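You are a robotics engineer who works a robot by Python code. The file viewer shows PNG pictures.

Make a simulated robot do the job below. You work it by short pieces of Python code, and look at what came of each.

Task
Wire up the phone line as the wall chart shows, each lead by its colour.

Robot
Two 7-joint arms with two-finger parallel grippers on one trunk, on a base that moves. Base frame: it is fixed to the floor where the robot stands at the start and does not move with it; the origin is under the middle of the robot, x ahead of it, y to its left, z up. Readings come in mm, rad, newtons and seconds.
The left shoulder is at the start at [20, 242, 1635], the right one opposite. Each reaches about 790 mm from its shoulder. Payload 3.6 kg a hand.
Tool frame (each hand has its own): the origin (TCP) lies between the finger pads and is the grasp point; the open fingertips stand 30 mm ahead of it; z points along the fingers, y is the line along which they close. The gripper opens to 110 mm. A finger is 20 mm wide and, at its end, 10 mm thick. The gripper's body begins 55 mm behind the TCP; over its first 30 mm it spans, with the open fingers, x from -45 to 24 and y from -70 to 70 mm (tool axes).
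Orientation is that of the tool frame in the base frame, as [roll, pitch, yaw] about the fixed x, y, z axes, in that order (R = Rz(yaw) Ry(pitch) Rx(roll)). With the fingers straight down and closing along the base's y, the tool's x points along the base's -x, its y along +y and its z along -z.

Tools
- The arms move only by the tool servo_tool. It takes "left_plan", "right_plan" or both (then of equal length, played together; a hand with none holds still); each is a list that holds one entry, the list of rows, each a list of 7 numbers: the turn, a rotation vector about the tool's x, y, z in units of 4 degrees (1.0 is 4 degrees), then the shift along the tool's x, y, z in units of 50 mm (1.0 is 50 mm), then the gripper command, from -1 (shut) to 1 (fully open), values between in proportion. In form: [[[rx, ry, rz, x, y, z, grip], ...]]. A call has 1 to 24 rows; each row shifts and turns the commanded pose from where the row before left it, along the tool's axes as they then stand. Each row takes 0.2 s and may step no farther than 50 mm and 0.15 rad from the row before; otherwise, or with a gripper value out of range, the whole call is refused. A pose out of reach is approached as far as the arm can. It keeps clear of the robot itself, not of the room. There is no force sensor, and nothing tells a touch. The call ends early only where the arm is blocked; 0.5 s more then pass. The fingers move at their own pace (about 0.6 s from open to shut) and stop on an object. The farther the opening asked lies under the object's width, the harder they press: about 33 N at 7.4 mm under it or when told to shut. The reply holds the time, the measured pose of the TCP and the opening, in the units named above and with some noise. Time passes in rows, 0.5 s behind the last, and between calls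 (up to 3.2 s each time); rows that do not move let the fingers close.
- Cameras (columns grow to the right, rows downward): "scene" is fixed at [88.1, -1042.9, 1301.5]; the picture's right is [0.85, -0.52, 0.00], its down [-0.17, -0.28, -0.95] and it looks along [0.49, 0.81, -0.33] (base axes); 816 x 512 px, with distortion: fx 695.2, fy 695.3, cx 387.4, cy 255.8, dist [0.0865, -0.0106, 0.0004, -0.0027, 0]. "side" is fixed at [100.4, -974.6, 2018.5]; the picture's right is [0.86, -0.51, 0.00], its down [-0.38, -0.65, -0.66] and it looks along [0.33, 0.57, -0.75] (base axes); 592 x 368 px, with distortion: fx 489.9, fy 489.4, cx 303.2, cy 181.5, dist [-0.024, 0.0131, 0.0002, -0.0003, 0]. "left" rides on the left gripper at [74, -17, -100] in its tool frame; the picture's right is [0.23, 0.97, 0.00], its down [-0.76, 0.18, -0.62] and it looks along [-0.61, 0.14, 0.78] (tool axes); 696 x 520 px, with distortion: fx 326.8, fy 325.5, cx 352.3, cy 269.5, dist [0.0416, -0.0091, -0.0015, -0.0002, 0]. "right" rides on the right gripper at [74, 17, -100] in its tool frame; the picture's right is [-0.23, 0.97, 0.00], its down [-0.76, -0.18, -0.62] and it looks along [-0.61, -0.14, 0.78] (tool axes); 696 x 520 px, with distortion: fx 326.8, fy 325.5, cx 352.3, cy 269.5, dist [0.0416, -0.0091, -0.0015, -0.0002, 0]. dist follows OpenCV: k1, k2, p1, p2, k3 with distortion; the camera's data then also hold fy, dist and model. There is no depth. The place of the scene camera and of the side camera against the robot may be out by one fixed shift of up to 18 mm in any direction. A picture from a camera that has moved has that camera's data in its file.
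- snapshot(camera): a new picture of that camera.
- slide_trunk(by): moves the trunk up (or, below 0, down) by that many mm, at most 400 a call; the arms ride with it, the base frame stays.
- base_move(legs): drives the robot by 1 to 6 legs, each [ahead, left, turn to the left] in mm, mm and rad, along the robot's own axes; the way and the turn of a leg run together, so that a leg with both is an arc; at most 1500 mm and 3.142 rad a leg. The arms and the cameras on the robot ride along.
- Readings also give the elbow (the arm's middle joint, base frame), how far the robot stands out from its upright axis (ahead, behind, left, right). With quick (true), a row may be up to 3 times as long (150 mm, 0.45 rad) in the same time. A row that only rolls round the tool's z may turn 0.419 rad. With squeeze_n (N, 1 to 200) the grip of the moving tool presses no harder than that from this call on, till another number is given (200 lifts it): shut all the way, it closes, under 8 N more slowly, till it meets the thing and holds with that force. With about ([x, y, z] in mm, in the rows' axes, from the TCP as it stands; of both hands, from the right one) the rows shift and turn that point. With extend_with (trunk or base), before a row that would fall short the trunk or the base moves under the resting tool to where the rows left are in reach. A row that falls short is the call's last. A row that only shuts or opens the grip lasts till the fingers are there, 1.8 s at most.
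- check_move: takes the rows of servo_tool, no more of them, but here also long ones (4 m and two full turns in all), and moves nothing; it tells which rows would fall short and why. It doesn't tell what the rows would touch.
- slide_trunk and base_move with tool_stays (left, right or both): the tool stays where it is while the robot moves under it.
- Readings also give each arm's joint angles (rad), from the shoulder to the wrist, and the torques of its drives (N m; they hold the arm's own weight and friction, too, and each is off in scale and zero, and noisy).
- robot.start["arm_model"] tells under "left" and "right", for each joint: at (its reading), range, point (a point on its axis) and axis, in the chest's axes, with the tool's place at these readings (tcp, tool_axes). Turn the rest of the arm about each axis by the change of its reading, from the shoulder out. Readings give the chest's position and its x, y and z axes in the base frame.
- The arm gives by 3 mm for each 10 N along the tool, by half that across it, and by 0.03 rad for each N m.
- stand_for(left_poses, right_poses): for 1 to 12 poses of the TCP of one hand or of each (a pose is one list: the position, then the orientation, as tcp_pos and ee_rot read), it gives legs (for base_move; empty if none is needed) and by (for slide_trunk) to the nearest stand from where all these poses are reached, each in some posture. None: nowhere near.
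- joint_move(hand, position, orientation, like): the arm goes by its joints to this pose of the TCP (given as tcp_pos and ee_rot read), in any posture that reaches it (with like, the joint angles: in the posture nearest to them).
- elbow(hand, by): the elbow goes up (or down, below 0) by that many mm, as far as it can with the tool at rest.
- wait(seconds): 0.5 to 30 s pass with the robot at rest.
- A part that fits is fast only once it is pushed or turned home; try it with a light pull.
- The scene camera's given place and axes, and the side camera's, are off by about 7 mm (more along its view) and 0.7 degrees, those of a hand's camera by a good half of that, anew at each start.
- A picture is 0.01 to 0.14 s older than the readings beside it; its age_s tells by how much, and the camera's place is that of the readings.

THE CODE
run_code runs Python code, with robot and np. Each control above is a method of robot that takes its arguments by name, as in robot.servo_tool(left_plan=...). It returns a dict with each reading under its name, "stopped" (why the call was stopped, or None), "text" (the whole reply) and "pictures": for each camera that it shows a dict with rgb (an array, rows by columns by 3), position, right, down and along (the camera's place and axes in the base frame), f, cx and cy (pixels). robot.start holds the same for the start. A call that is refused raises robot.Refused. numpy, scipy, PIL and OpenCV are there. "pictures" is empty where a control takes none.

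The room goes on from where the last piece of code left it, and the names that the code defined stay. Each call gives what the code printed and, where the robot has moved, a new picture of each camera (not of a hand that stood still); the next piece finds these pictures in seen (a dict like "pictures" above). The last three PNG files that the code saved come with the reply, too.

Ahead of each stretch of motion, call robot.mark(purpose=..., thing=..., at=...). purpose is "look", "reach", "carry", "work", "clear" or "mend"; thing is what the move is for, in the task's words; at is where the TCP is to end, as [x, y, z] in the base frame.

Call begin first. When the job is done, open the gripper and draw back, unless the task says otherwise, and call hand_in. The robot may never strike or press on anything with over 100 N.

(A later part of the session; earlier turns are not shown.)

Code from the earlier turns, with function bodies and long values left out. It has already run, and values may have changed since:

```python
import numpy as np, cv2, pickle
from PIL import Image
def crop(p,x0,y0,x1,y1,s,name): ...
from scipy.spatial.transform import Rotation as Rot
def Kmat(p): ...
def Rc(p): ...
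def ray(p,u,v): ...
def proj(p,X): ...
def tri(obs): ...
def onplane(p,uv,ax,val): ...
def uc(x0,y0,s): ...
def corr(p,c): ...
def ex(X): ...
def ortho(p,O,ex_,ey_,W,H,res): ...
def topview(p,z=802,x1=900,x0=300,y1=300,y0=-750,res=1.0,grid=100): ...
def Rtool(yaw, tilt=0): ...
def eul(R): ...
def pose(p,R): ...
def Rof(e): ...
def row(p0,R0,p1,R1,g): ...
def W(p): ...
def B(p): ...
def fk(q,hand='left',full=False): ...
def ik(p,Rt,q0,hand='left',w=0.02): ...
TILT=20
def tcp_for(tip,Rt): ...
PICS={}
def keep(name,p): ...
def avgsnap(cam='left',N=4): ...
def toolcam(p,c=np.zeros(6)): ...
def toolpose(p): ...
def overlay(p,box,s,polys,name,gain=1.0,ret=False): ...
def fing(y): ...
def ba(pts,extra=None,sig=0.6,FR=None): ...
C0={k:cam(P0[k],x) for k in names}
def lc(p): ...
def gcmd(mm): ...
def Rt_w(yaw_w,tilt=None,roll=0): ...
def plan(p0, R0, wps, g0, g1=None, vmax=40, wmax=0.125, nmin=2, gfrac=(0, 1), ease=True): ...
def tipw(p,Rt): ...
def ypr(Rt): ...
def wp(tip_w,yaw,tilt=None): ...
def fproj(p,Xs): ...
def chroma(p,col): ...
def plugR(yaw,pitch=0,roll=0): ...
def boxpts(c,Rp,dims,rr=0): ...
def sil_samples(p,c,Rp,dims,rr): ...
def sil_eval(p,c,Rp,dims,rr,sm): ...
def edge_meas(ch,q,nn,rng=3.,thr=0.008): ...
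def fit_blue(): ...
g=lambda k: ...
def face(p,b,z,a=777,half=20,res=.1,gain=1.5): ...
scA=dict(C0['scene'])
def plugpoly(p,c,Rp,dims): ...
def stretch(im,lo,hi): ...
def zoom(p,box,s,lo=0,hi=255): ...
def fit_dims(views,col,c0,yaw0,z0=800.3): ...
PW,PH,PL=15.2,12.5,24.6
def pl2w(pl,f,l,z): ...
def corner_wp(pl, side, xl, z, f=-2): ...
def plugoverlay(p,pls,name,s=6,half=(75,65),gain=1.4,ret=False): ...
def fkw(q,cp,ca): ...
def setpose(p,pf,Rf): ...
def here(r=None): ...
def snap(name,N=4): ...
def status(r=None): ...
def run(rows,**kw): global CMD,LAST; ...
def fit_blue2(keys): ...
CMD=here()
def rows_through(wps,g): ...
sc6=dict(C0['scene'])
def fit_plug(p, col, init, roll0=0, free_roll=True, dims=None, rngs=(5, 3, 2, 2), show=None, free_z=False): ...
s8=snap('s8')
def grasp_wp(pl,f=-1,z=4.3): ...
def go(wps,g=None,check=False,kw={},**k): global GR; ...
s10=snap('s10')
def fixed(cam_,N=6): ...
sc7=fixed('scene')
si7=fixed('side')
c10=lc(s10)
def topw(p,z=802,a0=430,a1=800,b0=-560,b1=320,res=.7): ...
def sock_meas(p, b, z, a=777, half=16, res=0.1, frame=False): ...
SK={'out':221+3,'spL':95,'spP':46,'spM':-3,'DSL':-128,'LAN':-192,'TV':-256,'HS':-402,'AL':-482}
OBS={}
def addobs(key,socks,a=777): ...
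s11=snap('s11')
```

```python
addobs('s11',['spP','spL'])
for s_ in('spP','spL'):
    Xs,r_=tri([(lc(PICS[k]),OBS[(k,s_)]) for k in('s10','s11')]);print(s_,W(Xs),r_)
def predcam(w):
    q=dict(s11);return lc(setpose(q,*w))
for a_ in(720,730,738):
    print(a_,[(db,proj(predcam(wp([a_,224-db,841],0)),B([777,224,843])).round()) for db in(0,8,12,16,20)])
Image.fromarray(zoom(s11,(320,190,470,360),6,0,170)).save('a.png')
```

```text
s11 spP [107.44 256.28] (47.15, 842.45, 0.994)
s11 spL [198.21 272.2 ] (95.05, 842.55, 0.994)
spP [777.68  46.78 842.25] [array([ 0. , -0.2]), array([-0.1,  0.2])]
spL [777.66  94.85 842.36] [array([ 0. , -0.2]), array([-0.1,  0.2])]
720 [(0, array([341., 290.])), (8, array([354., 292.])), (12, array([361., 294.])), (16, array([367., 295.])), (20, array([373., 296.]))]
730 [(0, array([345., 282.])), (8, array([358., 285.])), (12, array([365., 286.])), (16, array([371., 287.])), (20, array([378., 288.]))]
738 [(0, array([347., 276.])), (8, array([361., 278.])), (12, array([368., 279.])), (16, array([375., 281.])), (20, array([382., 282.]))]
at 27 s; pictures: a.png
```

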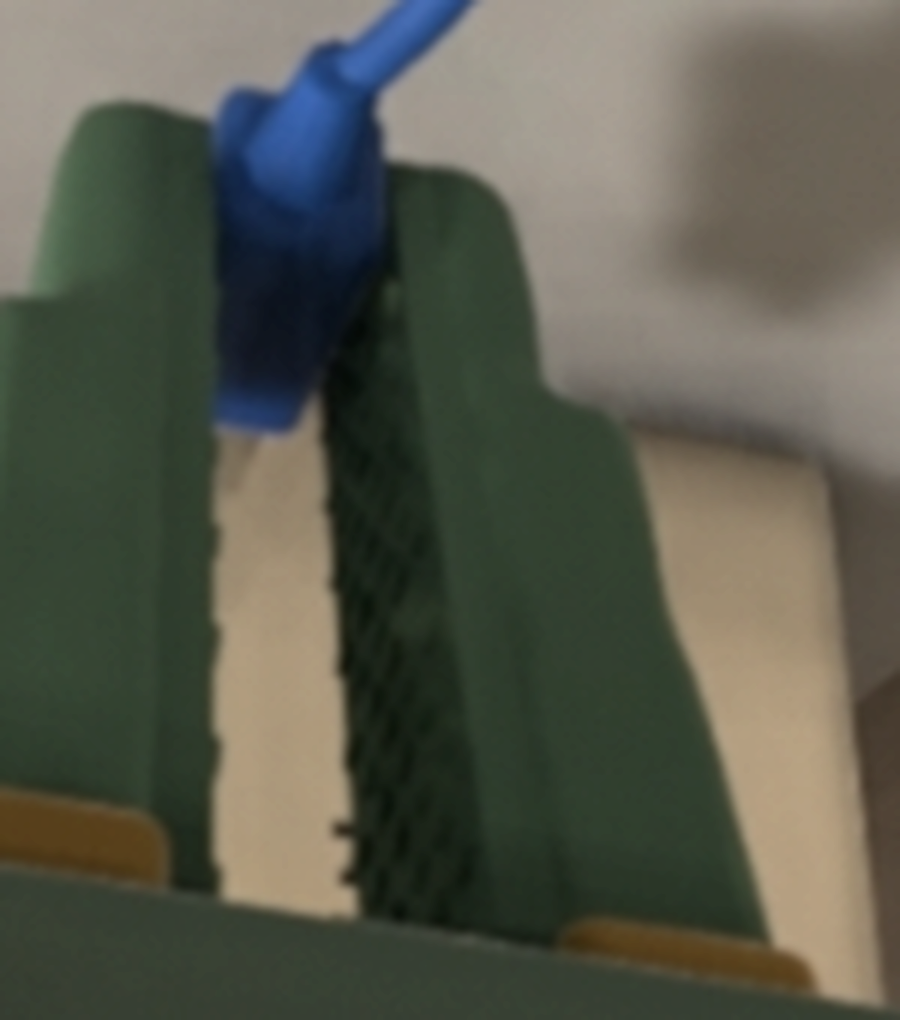

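```python
go([wp([720,205,840.5],0),wp([732,216,840],0)],vmax=20)
s12=snap('s12',6)
c12=lc(s12)
def rectpoly(pc,a,b,z,w=13.3,h=9.4): return proj(pc,[B([a,b+i*w/2,z+j*h/2]) for i,j in[(-1,-1),(1,-1),(1,1),(-1,1),(-1,-1)]])
i1=overlay(s12,(330,230,400,320),10,[],None,1.5,True)
i2=overlay(s12,(330,230,400,320),10,[(rectpoly(c12,777.7,224.5,842.3),(255,0,0))],None,1.5,True)
Image.fromarray(np.hstack([i1,i2])).save('a.png')
addobs('s12',['spP','spL'],777.7)
```

```text
t 28.5 tip(w) [730.45 216.07 839.62] ypr [ 0.1  19.77 -0.01] | read-fk [ 0.11 -0.41 -0.55] open 12.1
  fk-cmd [-1.55  0.07 -0.38] [ 0.1  -0.23 -0.01]
  q [-0.492, 1.164, 0.295, 1.302, 1.628, -0.991, 0.105] elbow [ 399.  151. 1160.] chest z 1274.4 tq [2.77, 15.32, 6.51, 1.33, 0.17, 0.28, 0.14]
s12 spP [  2.51 222.33] (45.85, 842.35, 0.429)
s12 spL [112.82 242.25] (94.15, 842.35, 0.996)
at 28 s; pictures: scene, left, side, a.png
```

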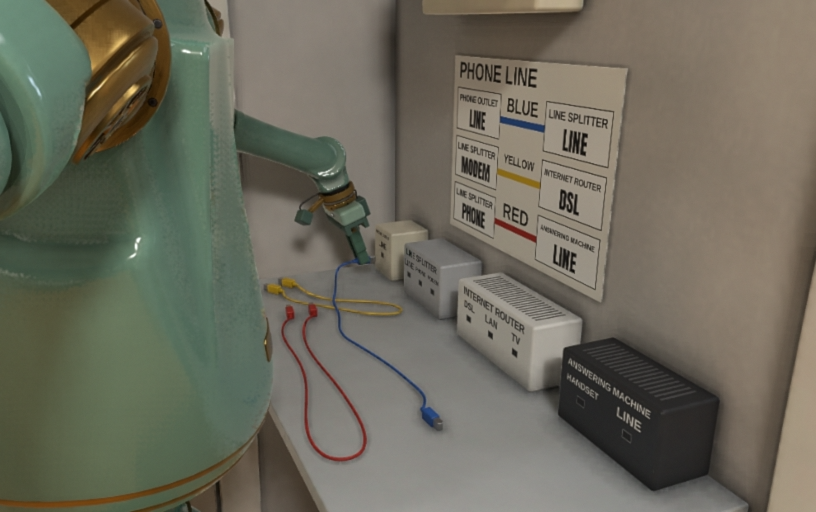

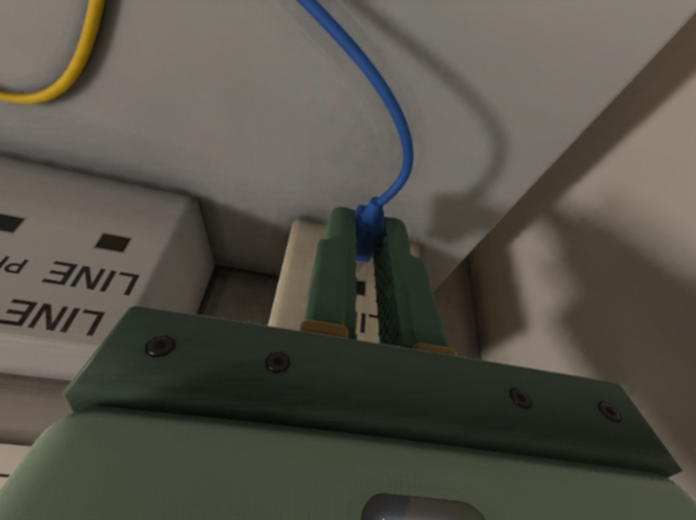

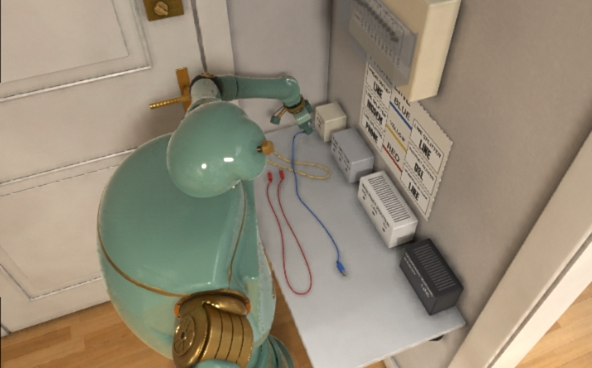

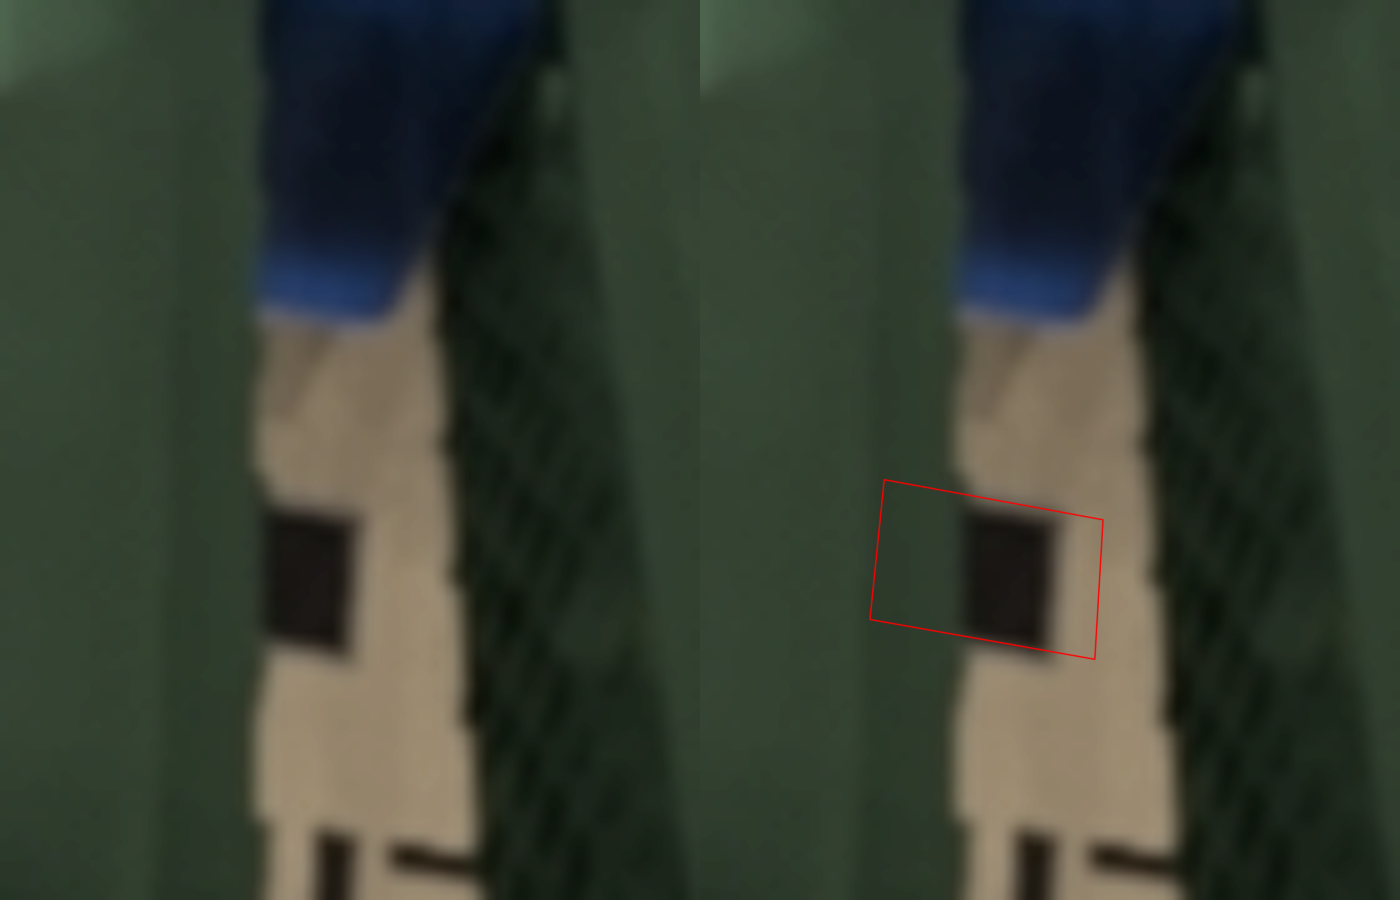

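```python
def held(p,f,l,z,pitch=0,flat=False):
    # plug pose from the hand's pose: offsets from the fingertip centre along the level plug axes
    Rp=p['tR']@np.diag([-1.,1,-1])@Rot.from_euler('y',TILT,degrees=True).as_matrix()
    c=p['tp']+30*p['tR'][:,2]+Rp@[f,l,z];return c,Rp@Rot.from_euler('y',-pitch,degrees=True).as_matrix()
def heldoverlay(p,h,box=(335,190,405,300),s=9,extra=[],flat=False,gain=1.6):
    c,Rp=held(p,*h);pc=lc(p)
    bd=[PL,PW,PH] if flat else [PL,PH,PW];nd=[13,11.6,8.3] if flat else [13,8.3,11.6]
    return overlay(p,box,s,[(plugpoly(pc,c,Rp,bd),(255,255,0)),(plugpoly(pc,c+Rp@[PL/2+6.5,0,0],Rp,nd),(0,255,255))]+extra,None,gain,True)
H=[0.7,0,3.1]
Image.fromarray(np.hstack([overlay(s12,(335,190,405,300),9,[],None,1.6,True),heldoverlay(s12,H)])).save('a.png')
Image.fromarray(np.hstack([zoom(fixed('scene'),(335,235,405,285),10,20,190),zoom(fixed('scene'),(405,390,465,440),10,20,190)])).save('b.png')
for uv in[uc(330,230,10)(358,520),uc(330,230,10)(350,657)]:
    o,d=ray(c12,*uv);o=W(o);d=W(d);print(o+d*(777.7-o[0])/d[0])
```

```text
[777.7  228.46 838.2 ]
[777.7  228.53 847.39]
at 28 s; pictures: a.png, b.png
```

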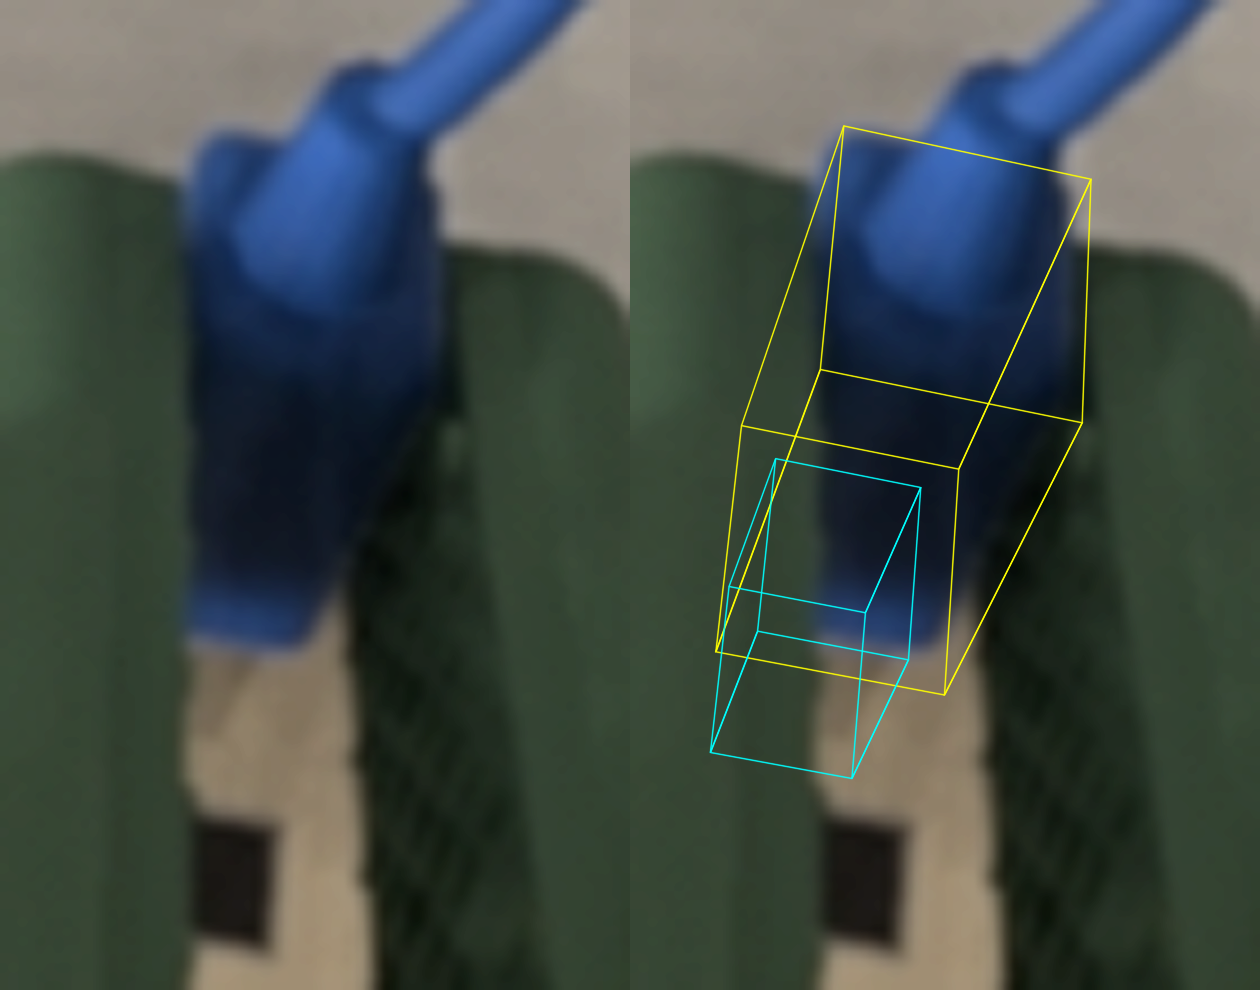

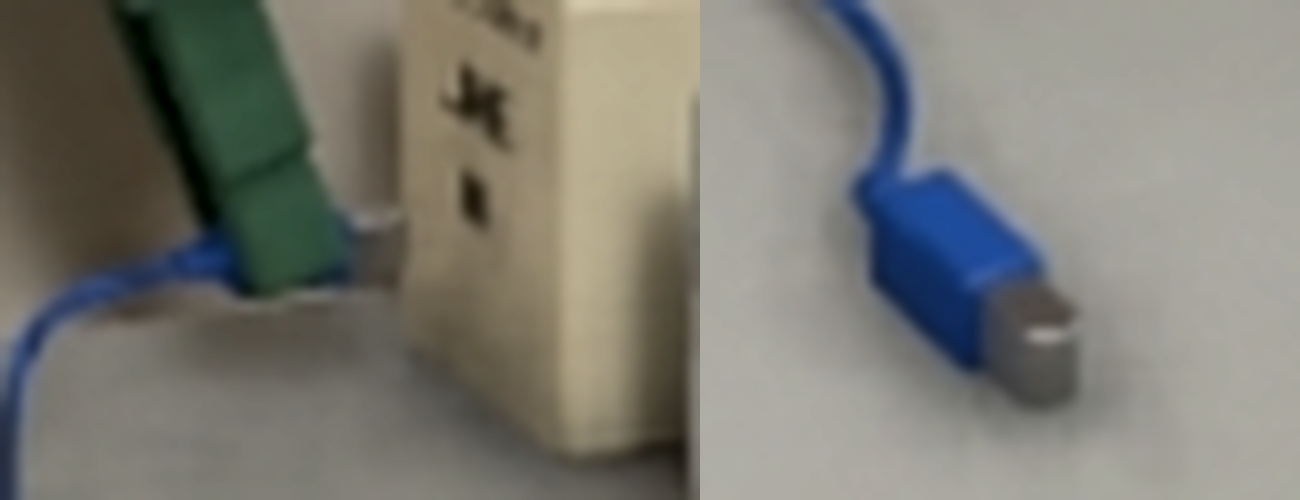

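```python
sc12=fixed('scene',10)
c,Rp=held(s12,*H)
pl=[(plugpoly(sc12,c,Rp,[PL,PH,PW]),(255,255,0)),(plugpoly(sc12,c+Rp@[PL/2+6.5,0,0],Rp,[13,8.3,11.6]),(0,255,255)),(rectpoly(sc12,777.7,221.8,842.8),(255,0,0)),(rectpoly(sc12,777.7,94.7,842.4),(255,0,0))]
overlay(sc12,(335,225,425,295),14,pl,'a.png',1.2)
print(W(c))
```

```text
[731.16 216.07 842.71]
at 28 s; pictures: a.png
```

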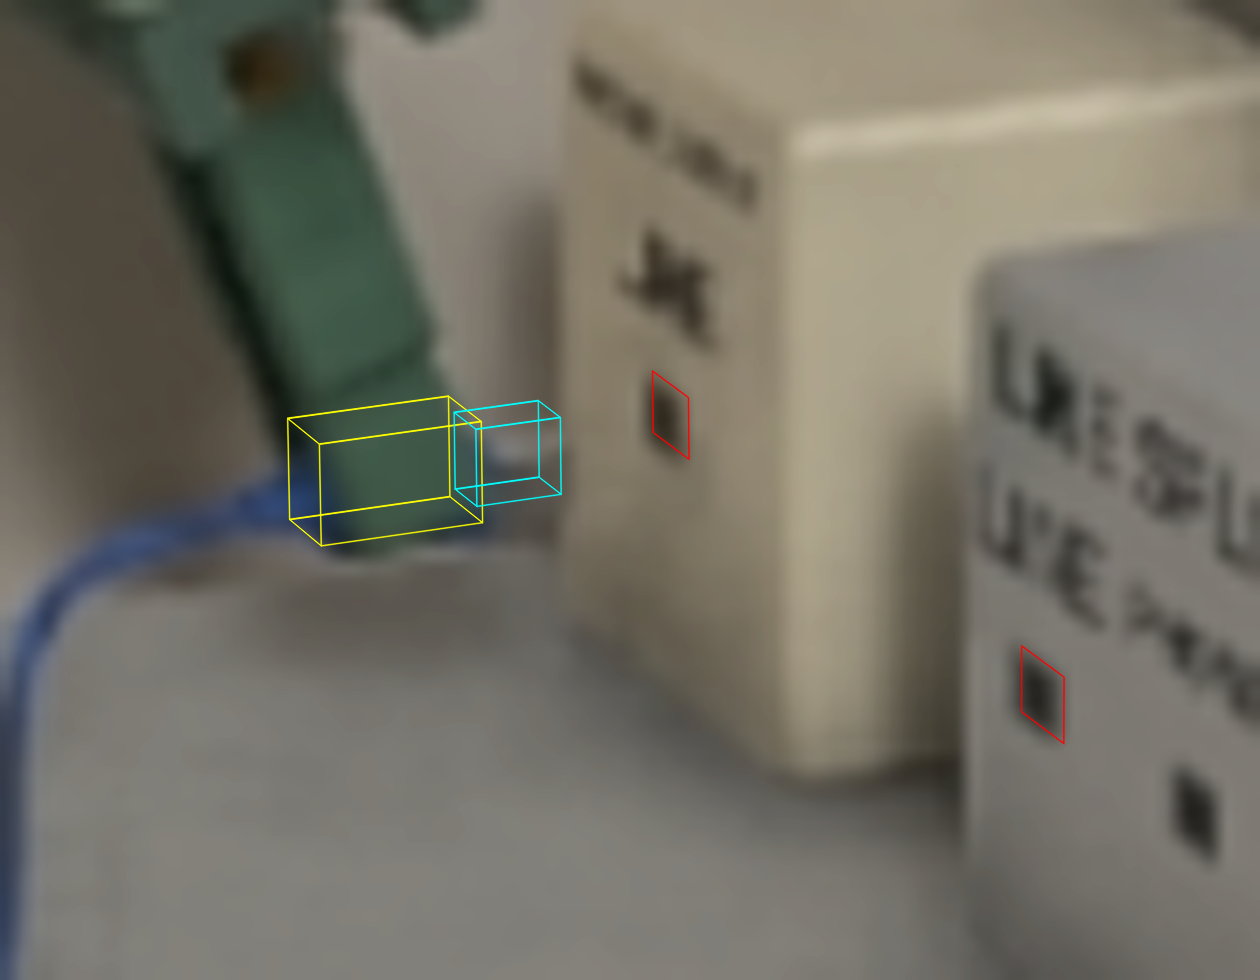

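```python
def fingpolys(pc,p,o=None):
    o=o or p['open'];out=[]
    for sg in(-1,1):
        c=p['tp']+p['tR']@[0,sg*(o/2+5),15];out.append((plugpoly(pc,c,p['tR'],[20,10,30]),(255,0,255)))
    return out
ims=[];raw=[]
for pic,hp,box,hold in[(sc6,s8,(450,395,510,445),0),(sc7,s10,(380,285,440,335),1),(sc12,s12,(335,232,395,282),1)]:
    pl=fingpolys(pic,hp)[:1 if hold else 2]
    if hold:
        c,Rp=held(hp,*H);pl+=[(plugpoly(pic,c+Rp@[PL/2+6.5,0,0],Rp,[13,8.3,11.6]),(0,255,255))]
    ims.append(overlay(pic,box,10,pl,None,1.4,True));raw.append(overlay(pic,box,10,[],None,1.4,True))
Image.fromarray(np.vstack([np.hstack(ims),np.hstack(raw)])).save('a.png')
```

```text
at 28 s; pictures: a.png
```

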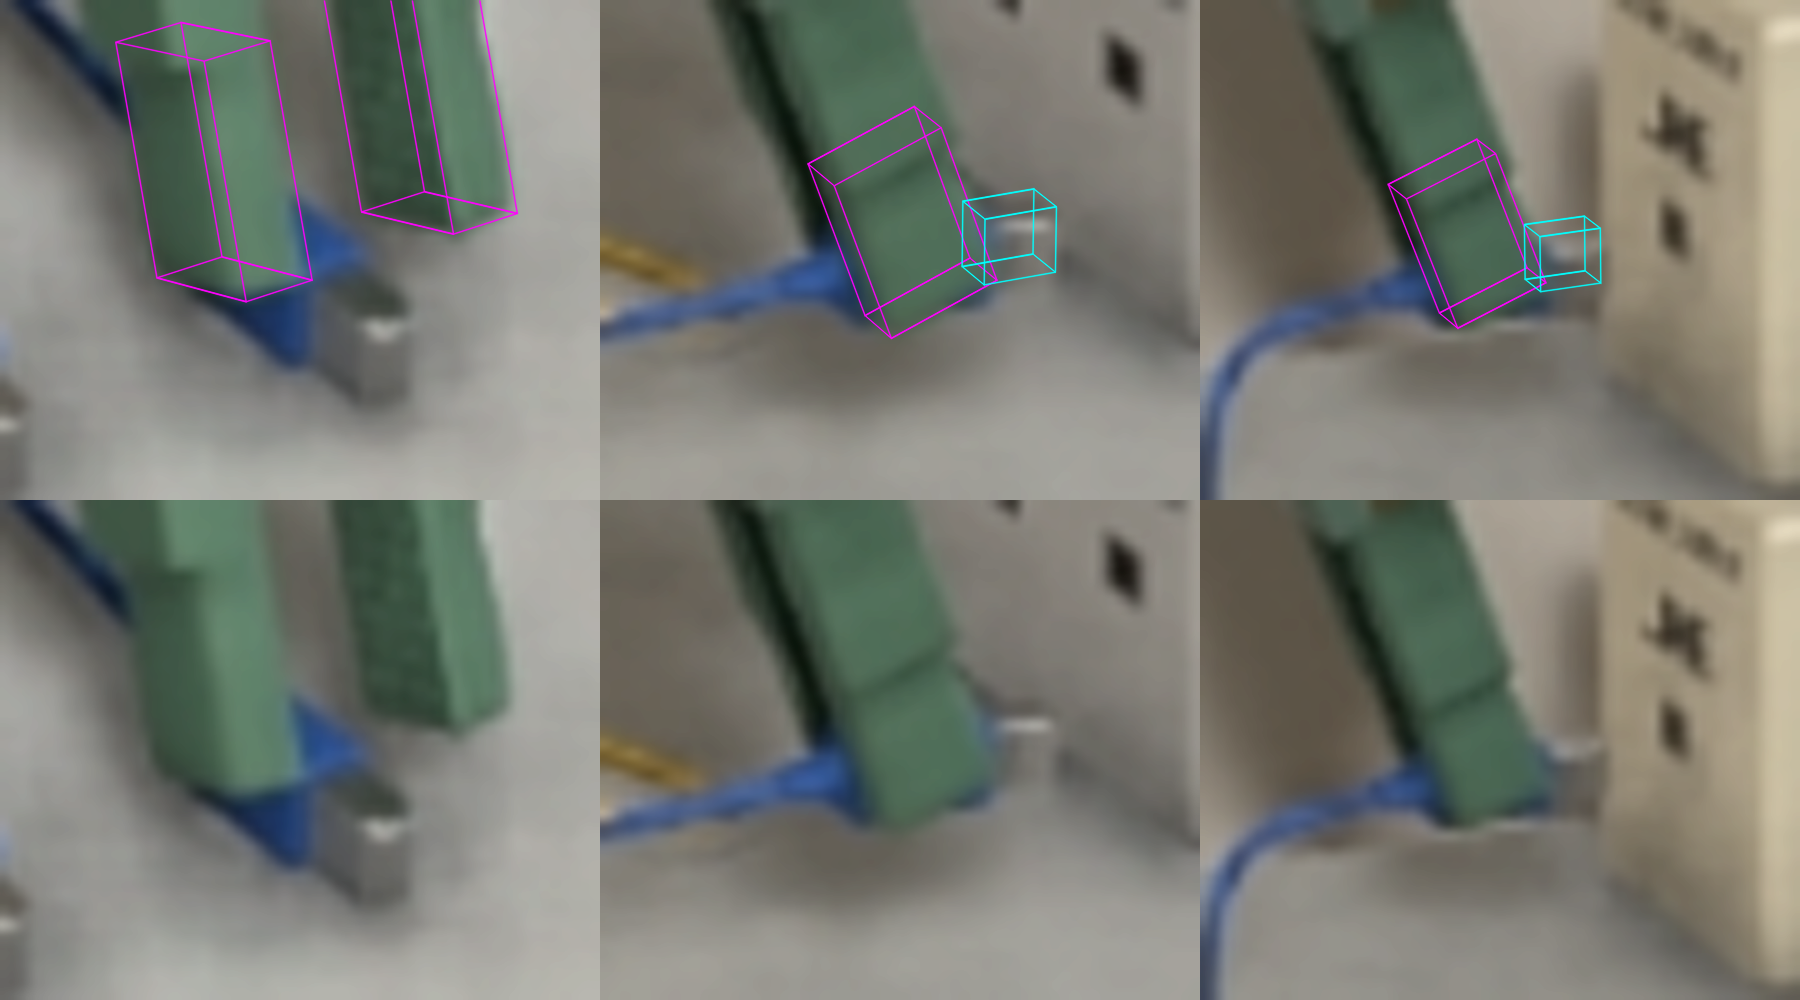

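```python
def rbox_hit(o,d,c,Rp,dims,rr):
    # sphere-traced rounded box: returns hit distance (inf if none)
    ol=(o-c)@Rp;dl=d@Rp;hs=np.array(dims)/2-rr
    t=np.maximum(np.linalg.norm(ol)-np.linalg.norm(dims),0)*np.ones(len(d))
    for i in range(40):
        q=np.abs(ol+dl*t[:,None])-hs;s=np.linalg.norm(np.maximum(q,0),axis=1)+np.minimum(q.max(1),0)-rr;t=t+s
        t=np.minimum(t,5000)
    return np.where(s<.02,t,np.inf)
def rays(pc,box,s):
    x0,y0,x1,y1=box;uu,vv=np.meshgrid((np.arange((x1-x0)*s)+.5)/s-.5+x0,(np.arange((y1-y0)*s)+.5)/s-.5+y0)
    xy=cv2.undistortPoints(np.c_[uu.ravel(),vv.ravel()][:,None,:],Kmat(pc),np.array(pc['dist'],float))[:,0]
    d=np.c_[xy,np.ones(len(xy))]@Rc(pc).T;return np.array(pc['position']),d/np.linalg.norm(d,axis=1)[:,None],uu.shape
def contour_overlay(p,pc,box,s,parts,gain=1.5):
    o,d,sh=rays(pc,box,s);T=np.array([rbox_hit(o,d,*q) for q in parts]);lab=np.where(np.isfinite(T.min(0)),T.argmin(0)+1,0).reshape(sh)
    im=overlay(p,box,s,[],None,gain,True);e=(lab!=np.roll(lab,1,0))|(lab!=np.roll(lab,1,1));im[e]=(255,255,0);return im
BD=[24.2,12.2,15.0];ND=[13,8.2,11.4]
def parts_plug(c,Rp): return [(c,Rp,BD,1.2),(c+Rp@[BD[0]/2+ND[0]/2-1.5,0,0],Rp,[ND[0]+3,ND[1],ND[2]],1.2)]
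def parts_fing(p): return [(p['tp']+p['tR']@[0,sg*(p['open']/2+5),0],p['tR'],[19.5,10,60],1.0) for sg in(-1,1)]
b1p=[618.5,-340.7,-90.6]
ims=[]
for k in('s2','s5','s8'):
    p=PICS[k];pc=lc(p);c=B([b1p[0],b1p[1],799.6+7.5]);u=proj(pc,c).astype(int)
    ims.append(contour_overlay(p,pc,(u[0]-35,u[1]-40,u[0]+35,u[1]+50),6,parts_plug(c,plugR(b1p[2])),1.2))
u=proj(scA,c).astype(int);ims.append(contour_overlay(scA,scA,(u[0]-15,u[1]-20,u[0]+20,u[1]+25),12,parts_plug(c,plugR(b1p[2])),1.2))
Image.fromarray(np.hstack(ims)).save('a.png')
def heldviews(hp,scp,H,box):
    c,Rp=held(hp,*H);pr=parts_plug(c,Rp)+parts_fing(hp)
    return contour_overlay(hp,lc(hp),(340,195,400,285),6,pr,1.8),contour_overlay(scp,scp,box,12,pr,1.4)
a_,b_=heldviews(s10,sc7,H,(388,290,433,335));c_,d_=heldviews(s12,sc12,H,(340,238,385,283))
Image.fromarray(np.hstack([a_,b_,d_])).save('b.png')
```

```text
at 28 s; pictures: a.png, b.png
```

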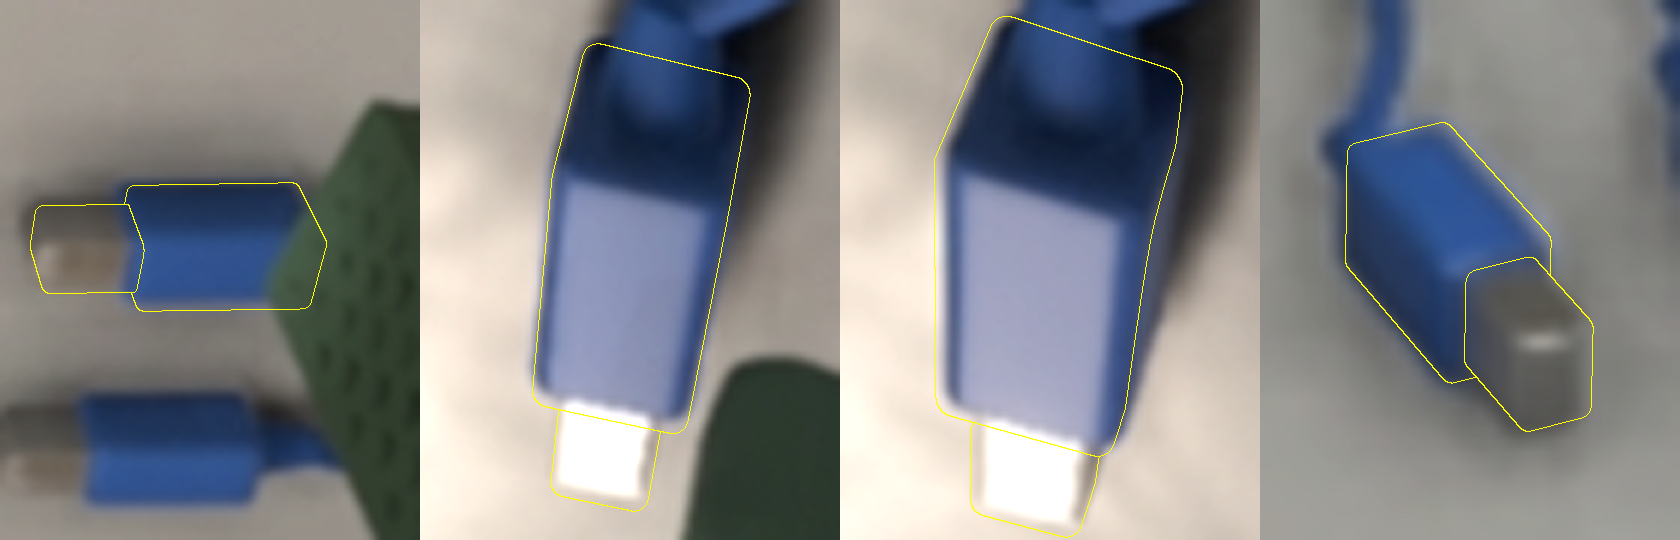

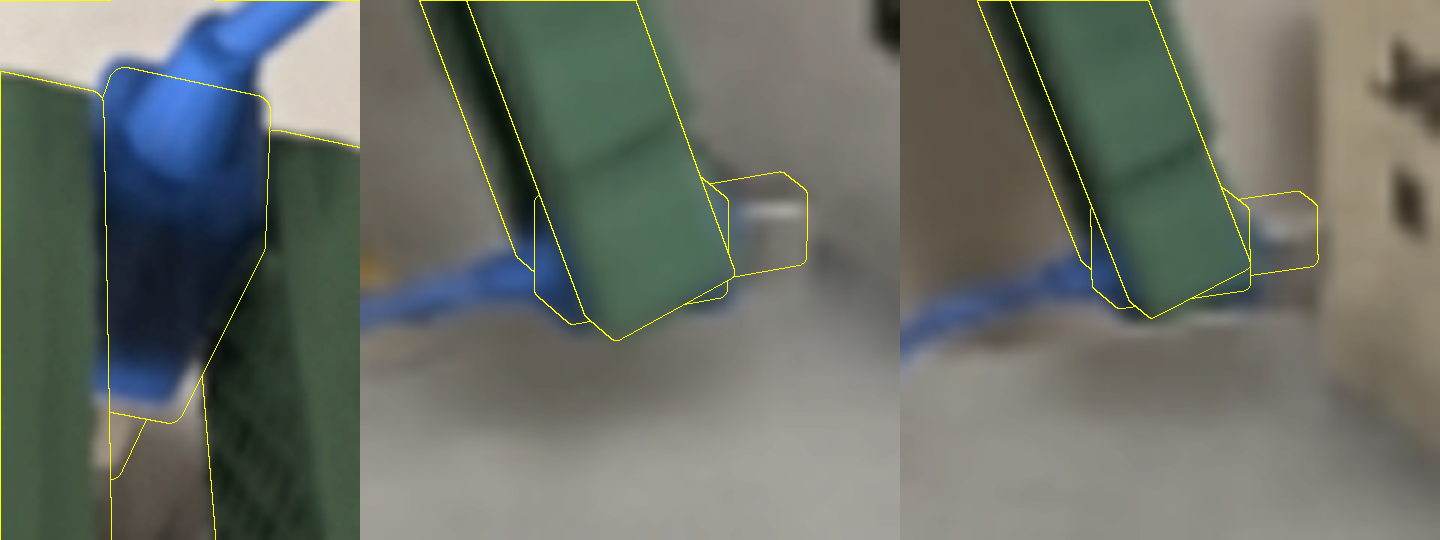

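```python
H=[0.7,-0.5,1.8,-1.5]
off=np.array([1.2,0,0.3])
def ins_wp(b,z,depth,H,tilt,off=np.zeros(3),a=777.7):
    # depth: nose tip past the face
    return wp(np.array([a+depth-(H[0]+25.1),b-H[1],z-H[2]])+off,0,tilt)
wps=[ins_wp(220,842.8,-13,H,21,off)]+[ins_wp(221.8,842.8,d,H,21.6,off) for d in(-7,-3.5,-1,1,3)]
robot.mark(purpose="work",thing="blue plug into the phone outlet LINE",at=[float(a) for a in ins_wp(221.8,842.8,13,H,21.6)[0]])
run(rows_through(wps,0));status()
s13=snap('s13');sc13=fixed('scene',8)
a_,b_=heldviews(s13,sc13,H,(350,232,395,277))
Image.fromarray(np.hstack([overlay(s13,(340,195,400,285),6,[(rectpoly(lc(s13),777.7,221.8,842.8),(255,0,0))],None,1.8,True),a_,overlay(sc13,(350,232,395,277),12,[],None,1.4,True)])).save('a.png')
```

```text
t 29.9 tip(w) [749.87 222.54 840.52] ypr [ 0.1  20.97 -0.11] | read-fk [-0.14 -0.89  0.16] open 12.1
  fk-cmd [-6.23  0.24 -0.78] [ 0.1  -0.63 -0.11]
  q [-0.333, 1.162, 0.192, 1.206, 1.646, -1.002, 0.047] elbow [ 413.  148. 1154.] chest z 1274.7 tq [8.38, 18.87, 8.42, 2.4, 0.24, 2.48, 0.2]
at 30 s; pictures: scene, left, side, a.png
```

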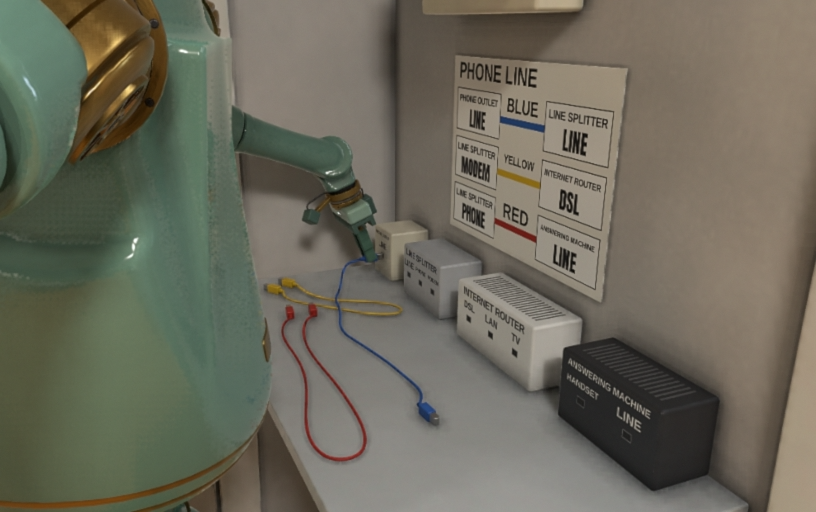

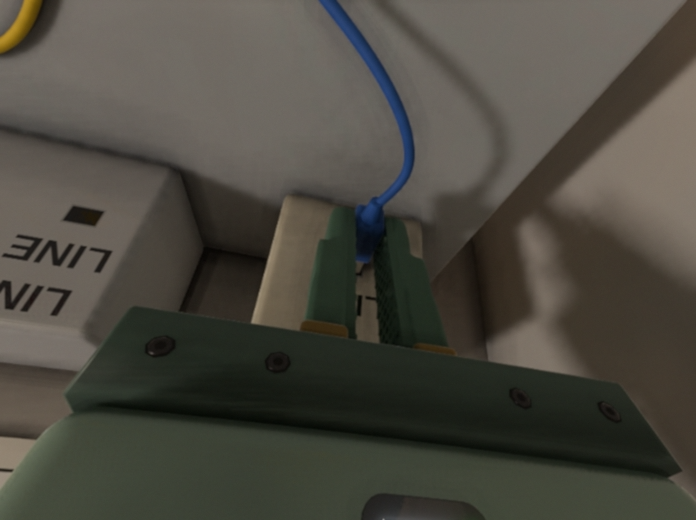

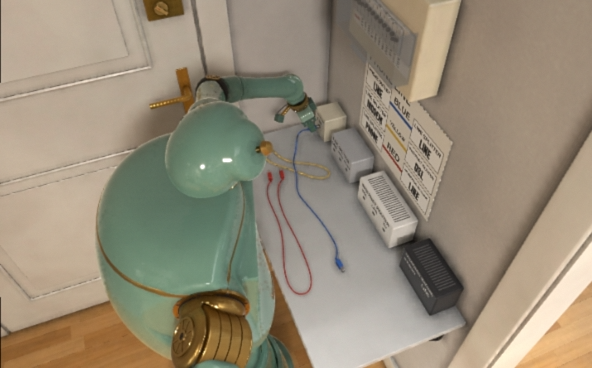

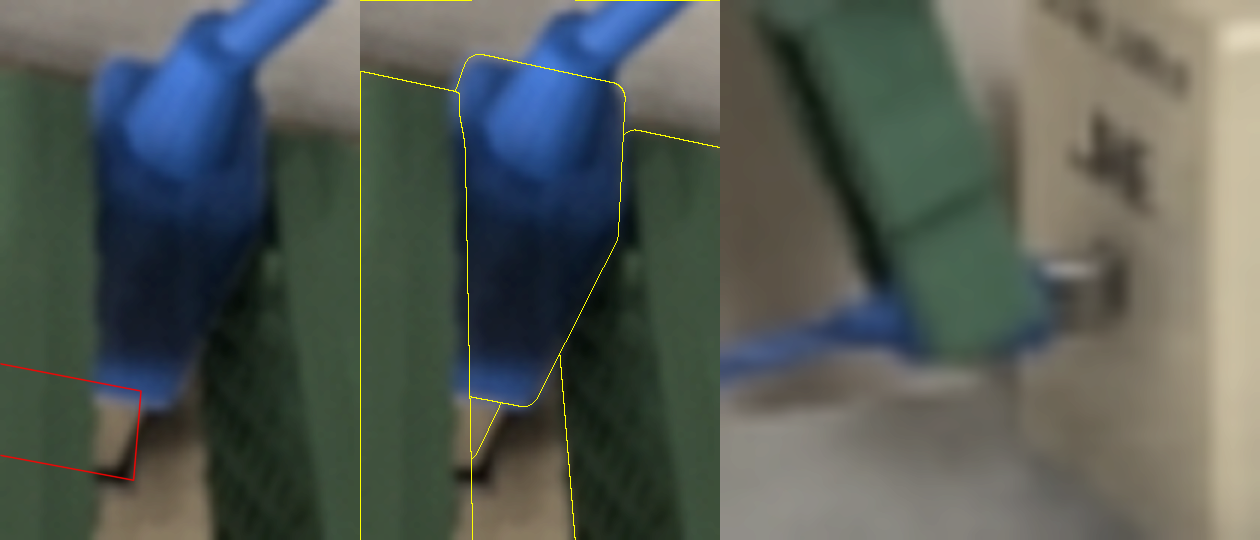

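```python
def tipcmd(): return tipw(*CMD)
t0=tipcmd();print(t0)
def seq(offs,g=0,base=None,Rt=None):
    base=tipcmd() if base is None else np.array(base);Rt=CMD[1] if Rt is None else Rt
    return rows_through([(B(base+np.array(o))-30*Rt[:,2],Rt) for o in offs],g)
robot.mark(purpose="mend",thing="blue plug into the phone outlet LINE",at=[float(a) for a in ins_wp(221.8,845,13,H,21.6)[0]])
run(seq([(-7,0,0),(-8.5,0,2.1),(-6,0,2.1),(-4,0,2.1),(-2,0,2.1)]));status()
s14=snap('s14');sc14=fixed('scene',8)
Image.fromarray(np.hstack([overlay(s14,(340,230,390,290),10,[],None,1.8,True),overlay(s13,(340,230,390,290),10,[],None,1.8,True),overlay(sc14,(355,235,395,275),15,[],None,1.4,True)])).save('a.png')
```

```text
[756.1 222.3 841.3]
t 31.1 tip(w) [749.52 221.78 842.63] ypr [ 0.13 21.24 -0.03] | read-fk [-0.09  0.17 -0.79] open 12.1
  fk-cmd [-4.58 -0.52 -0.77] [ 0.13 -0.36 -0.03]
  q [-0.365, 1.166, 0.216, 1.222, 1.646, -0.993, 0.052] elbow [ 415.  150. 1152.] chest z 1274.6 tq [7.16, 17.98, 7.55, 2.36, 0.32, 1.78, 0.17]
at 31 s; pictures: scene, side, a.png
```

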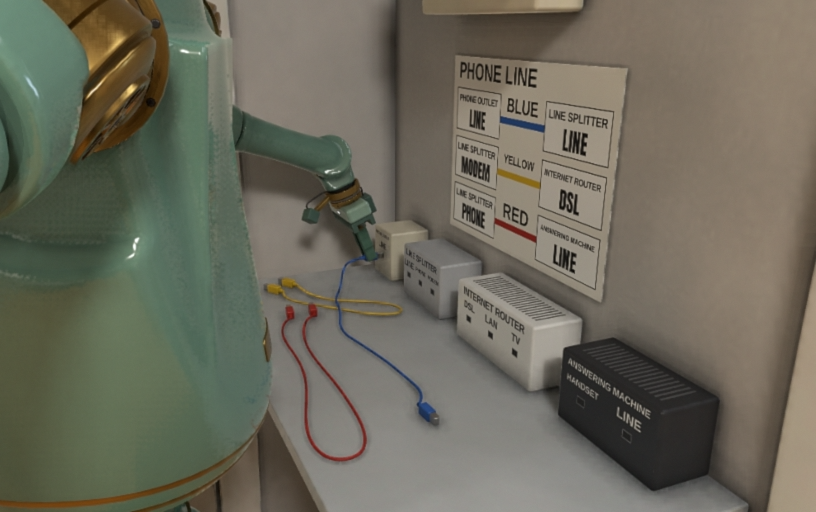

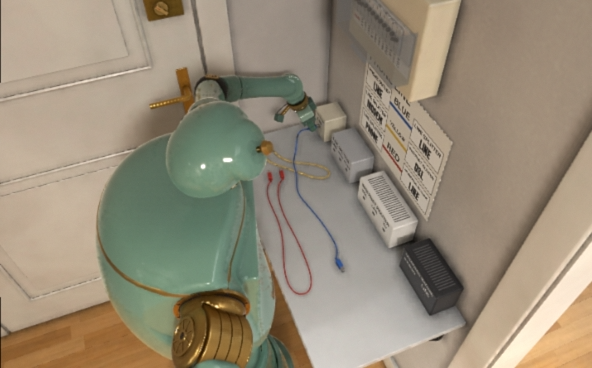

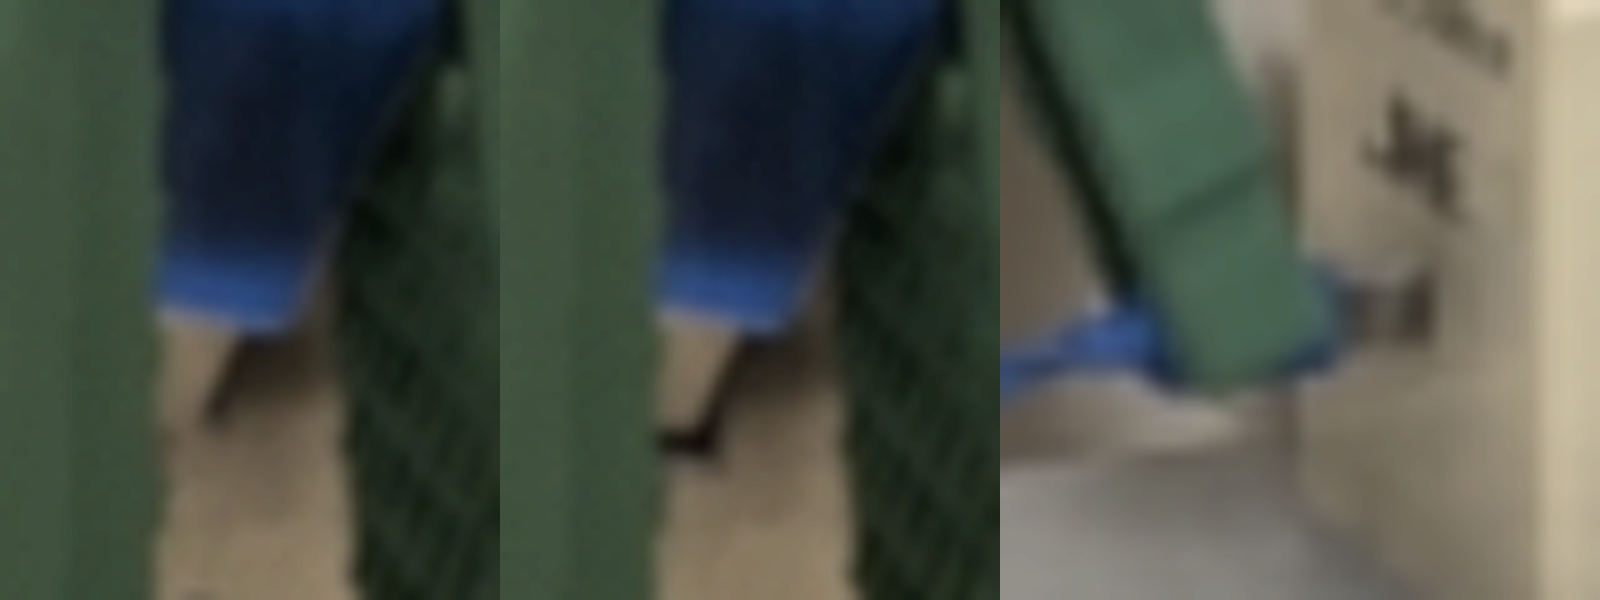

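```python
robot.mark(purpose="mend",thing="blue lead's first plug: set down to turn it flat",at=[float(a) for a in wp([730,222,804],0)[0]])
go([wp([740,222,840],0,21),wp([732,222,822],0,20.3),wp([731,222,804.2],0,20.3)],vmax=14)
run(rows_through([CMD],22));GR=22;status()
s15=snap('s15')
print(fit_plug(s15,'b',[731,222,0],90,show='b.png'))
Image.fromarray(zoom(fixed('scene'),(325,245,395,300),12,20,190)).save('a.png')
```

```text
t 32.6 tip(w) [730.91 220.22 804.87] ypr [ 0.24 20.3  -0.43] | read-fk [ 0.3   1.79 -0.11] open 12.1
  fk-cmd [-0.09 -1.78  0.67] [ 0.24  0.   -0.43]
  q [-0.326, 1.094, 0.166, 1.166, 1.614, -0.953, -0.019] elbow [ 406.  143. 1133.] chest z 1274.7 tq [2.85, 13.89, 4.28, 0.89, 0.13, 0.23, 0.13]
t 33.2 tip(w) [730.2  222.22 804.21] ypr [ 0.29 20.37 -0.3 ] | read-fk [ 0.2   0.14 -0.04] open 22.2
  fk-cmd [-0.8   0.22  0.01] [ 0.29  0.07 -0.3 ]
  q [-0.33, 1.093, 0.168, 1.168, 1.609, -0.948, -0.017] elbow [ 405.  140. 1133.] chest z 1274.9 tq [2.75, 14.62, 5.5, 1.82, 0.24, 0.38, 0.16]
(array([735.36, 224.95,  -2.  ,  76.56,  -0.  ]), np.float64(0.35), 53, 74)
at 33 s; pictures: scene, left, side, b.png, a.png
```

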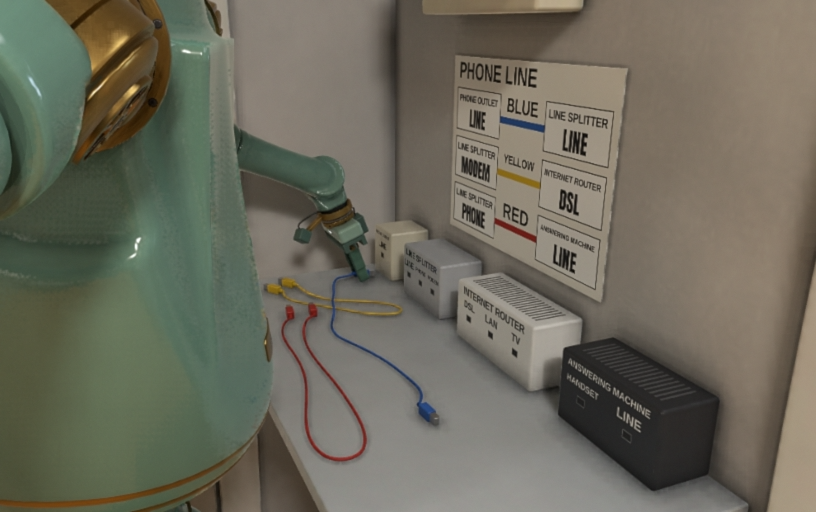

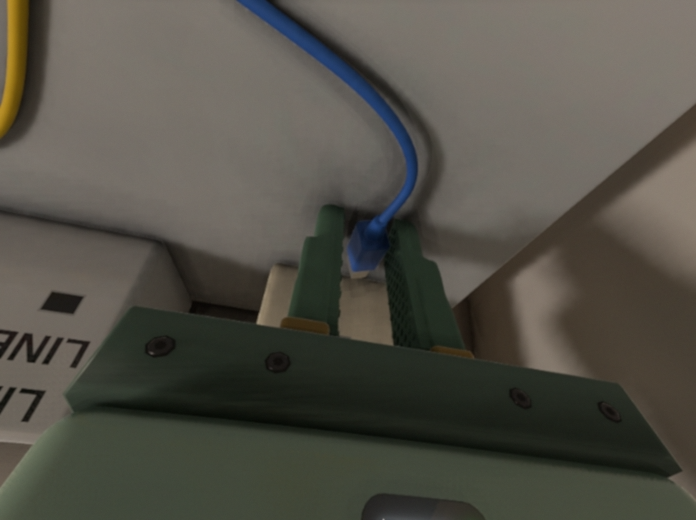

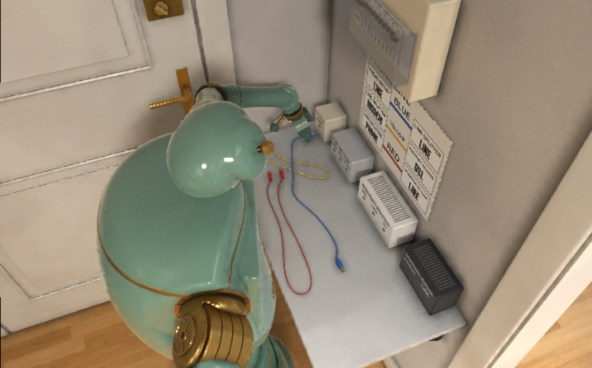

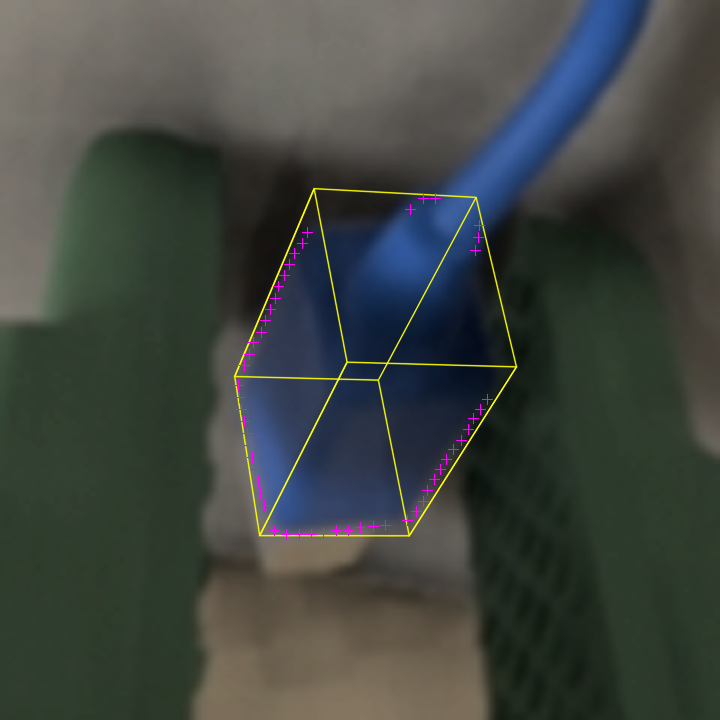

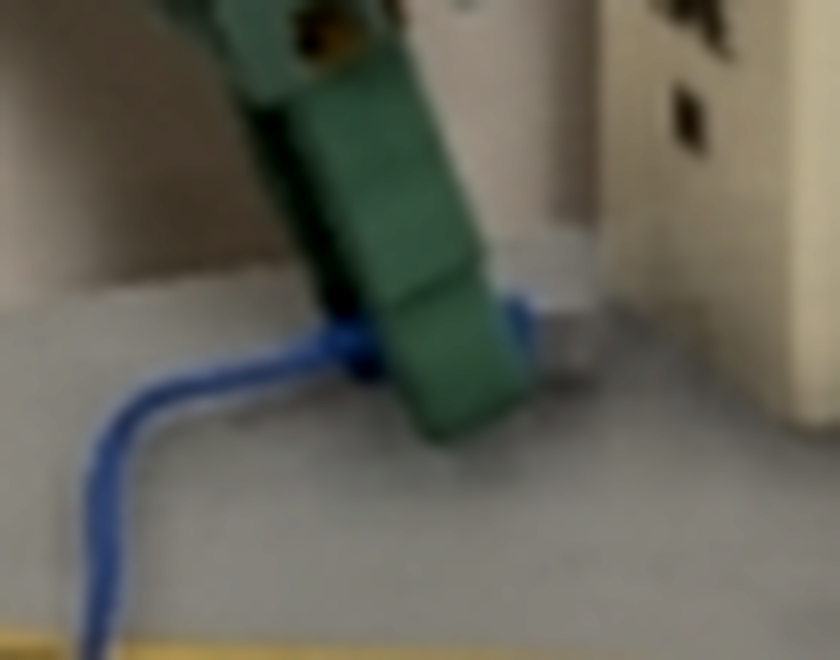

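```python
run(seq([(1,3,0.5),(2,7,1),(2,8,1)],[30,38,42]));GR=42;status()
s16=snap('s16')
Image.fromarray(np.hstack([zoom(s16,(300,170,420,290),6,10,170),zoom(fixed('scene'),(325,240,395,300),12,20,190)])).save('a.png')
```

```text
t 34.1 tip(w) [731.85 230.23 805.16] ypr [ 0.17 20.29 -0.14] | read-fk [ 0.46 -0.93 -0.39] open 41.9
  fk-cmd [-1.15  0.23 -0.04] [ 0.17 -0.01 -0.14]
  q [-0.3, 1.093, 0.161, 1.127, 1.628, -0.962, -0.054] elbow [ 408.  139. 1136.] chest z 1274.9 tq [3.02, 16.88, 5.85, 1.56, 0.11, 0.43, 0.19]
at 34 s; pictures: scene, left, side, a.png
```

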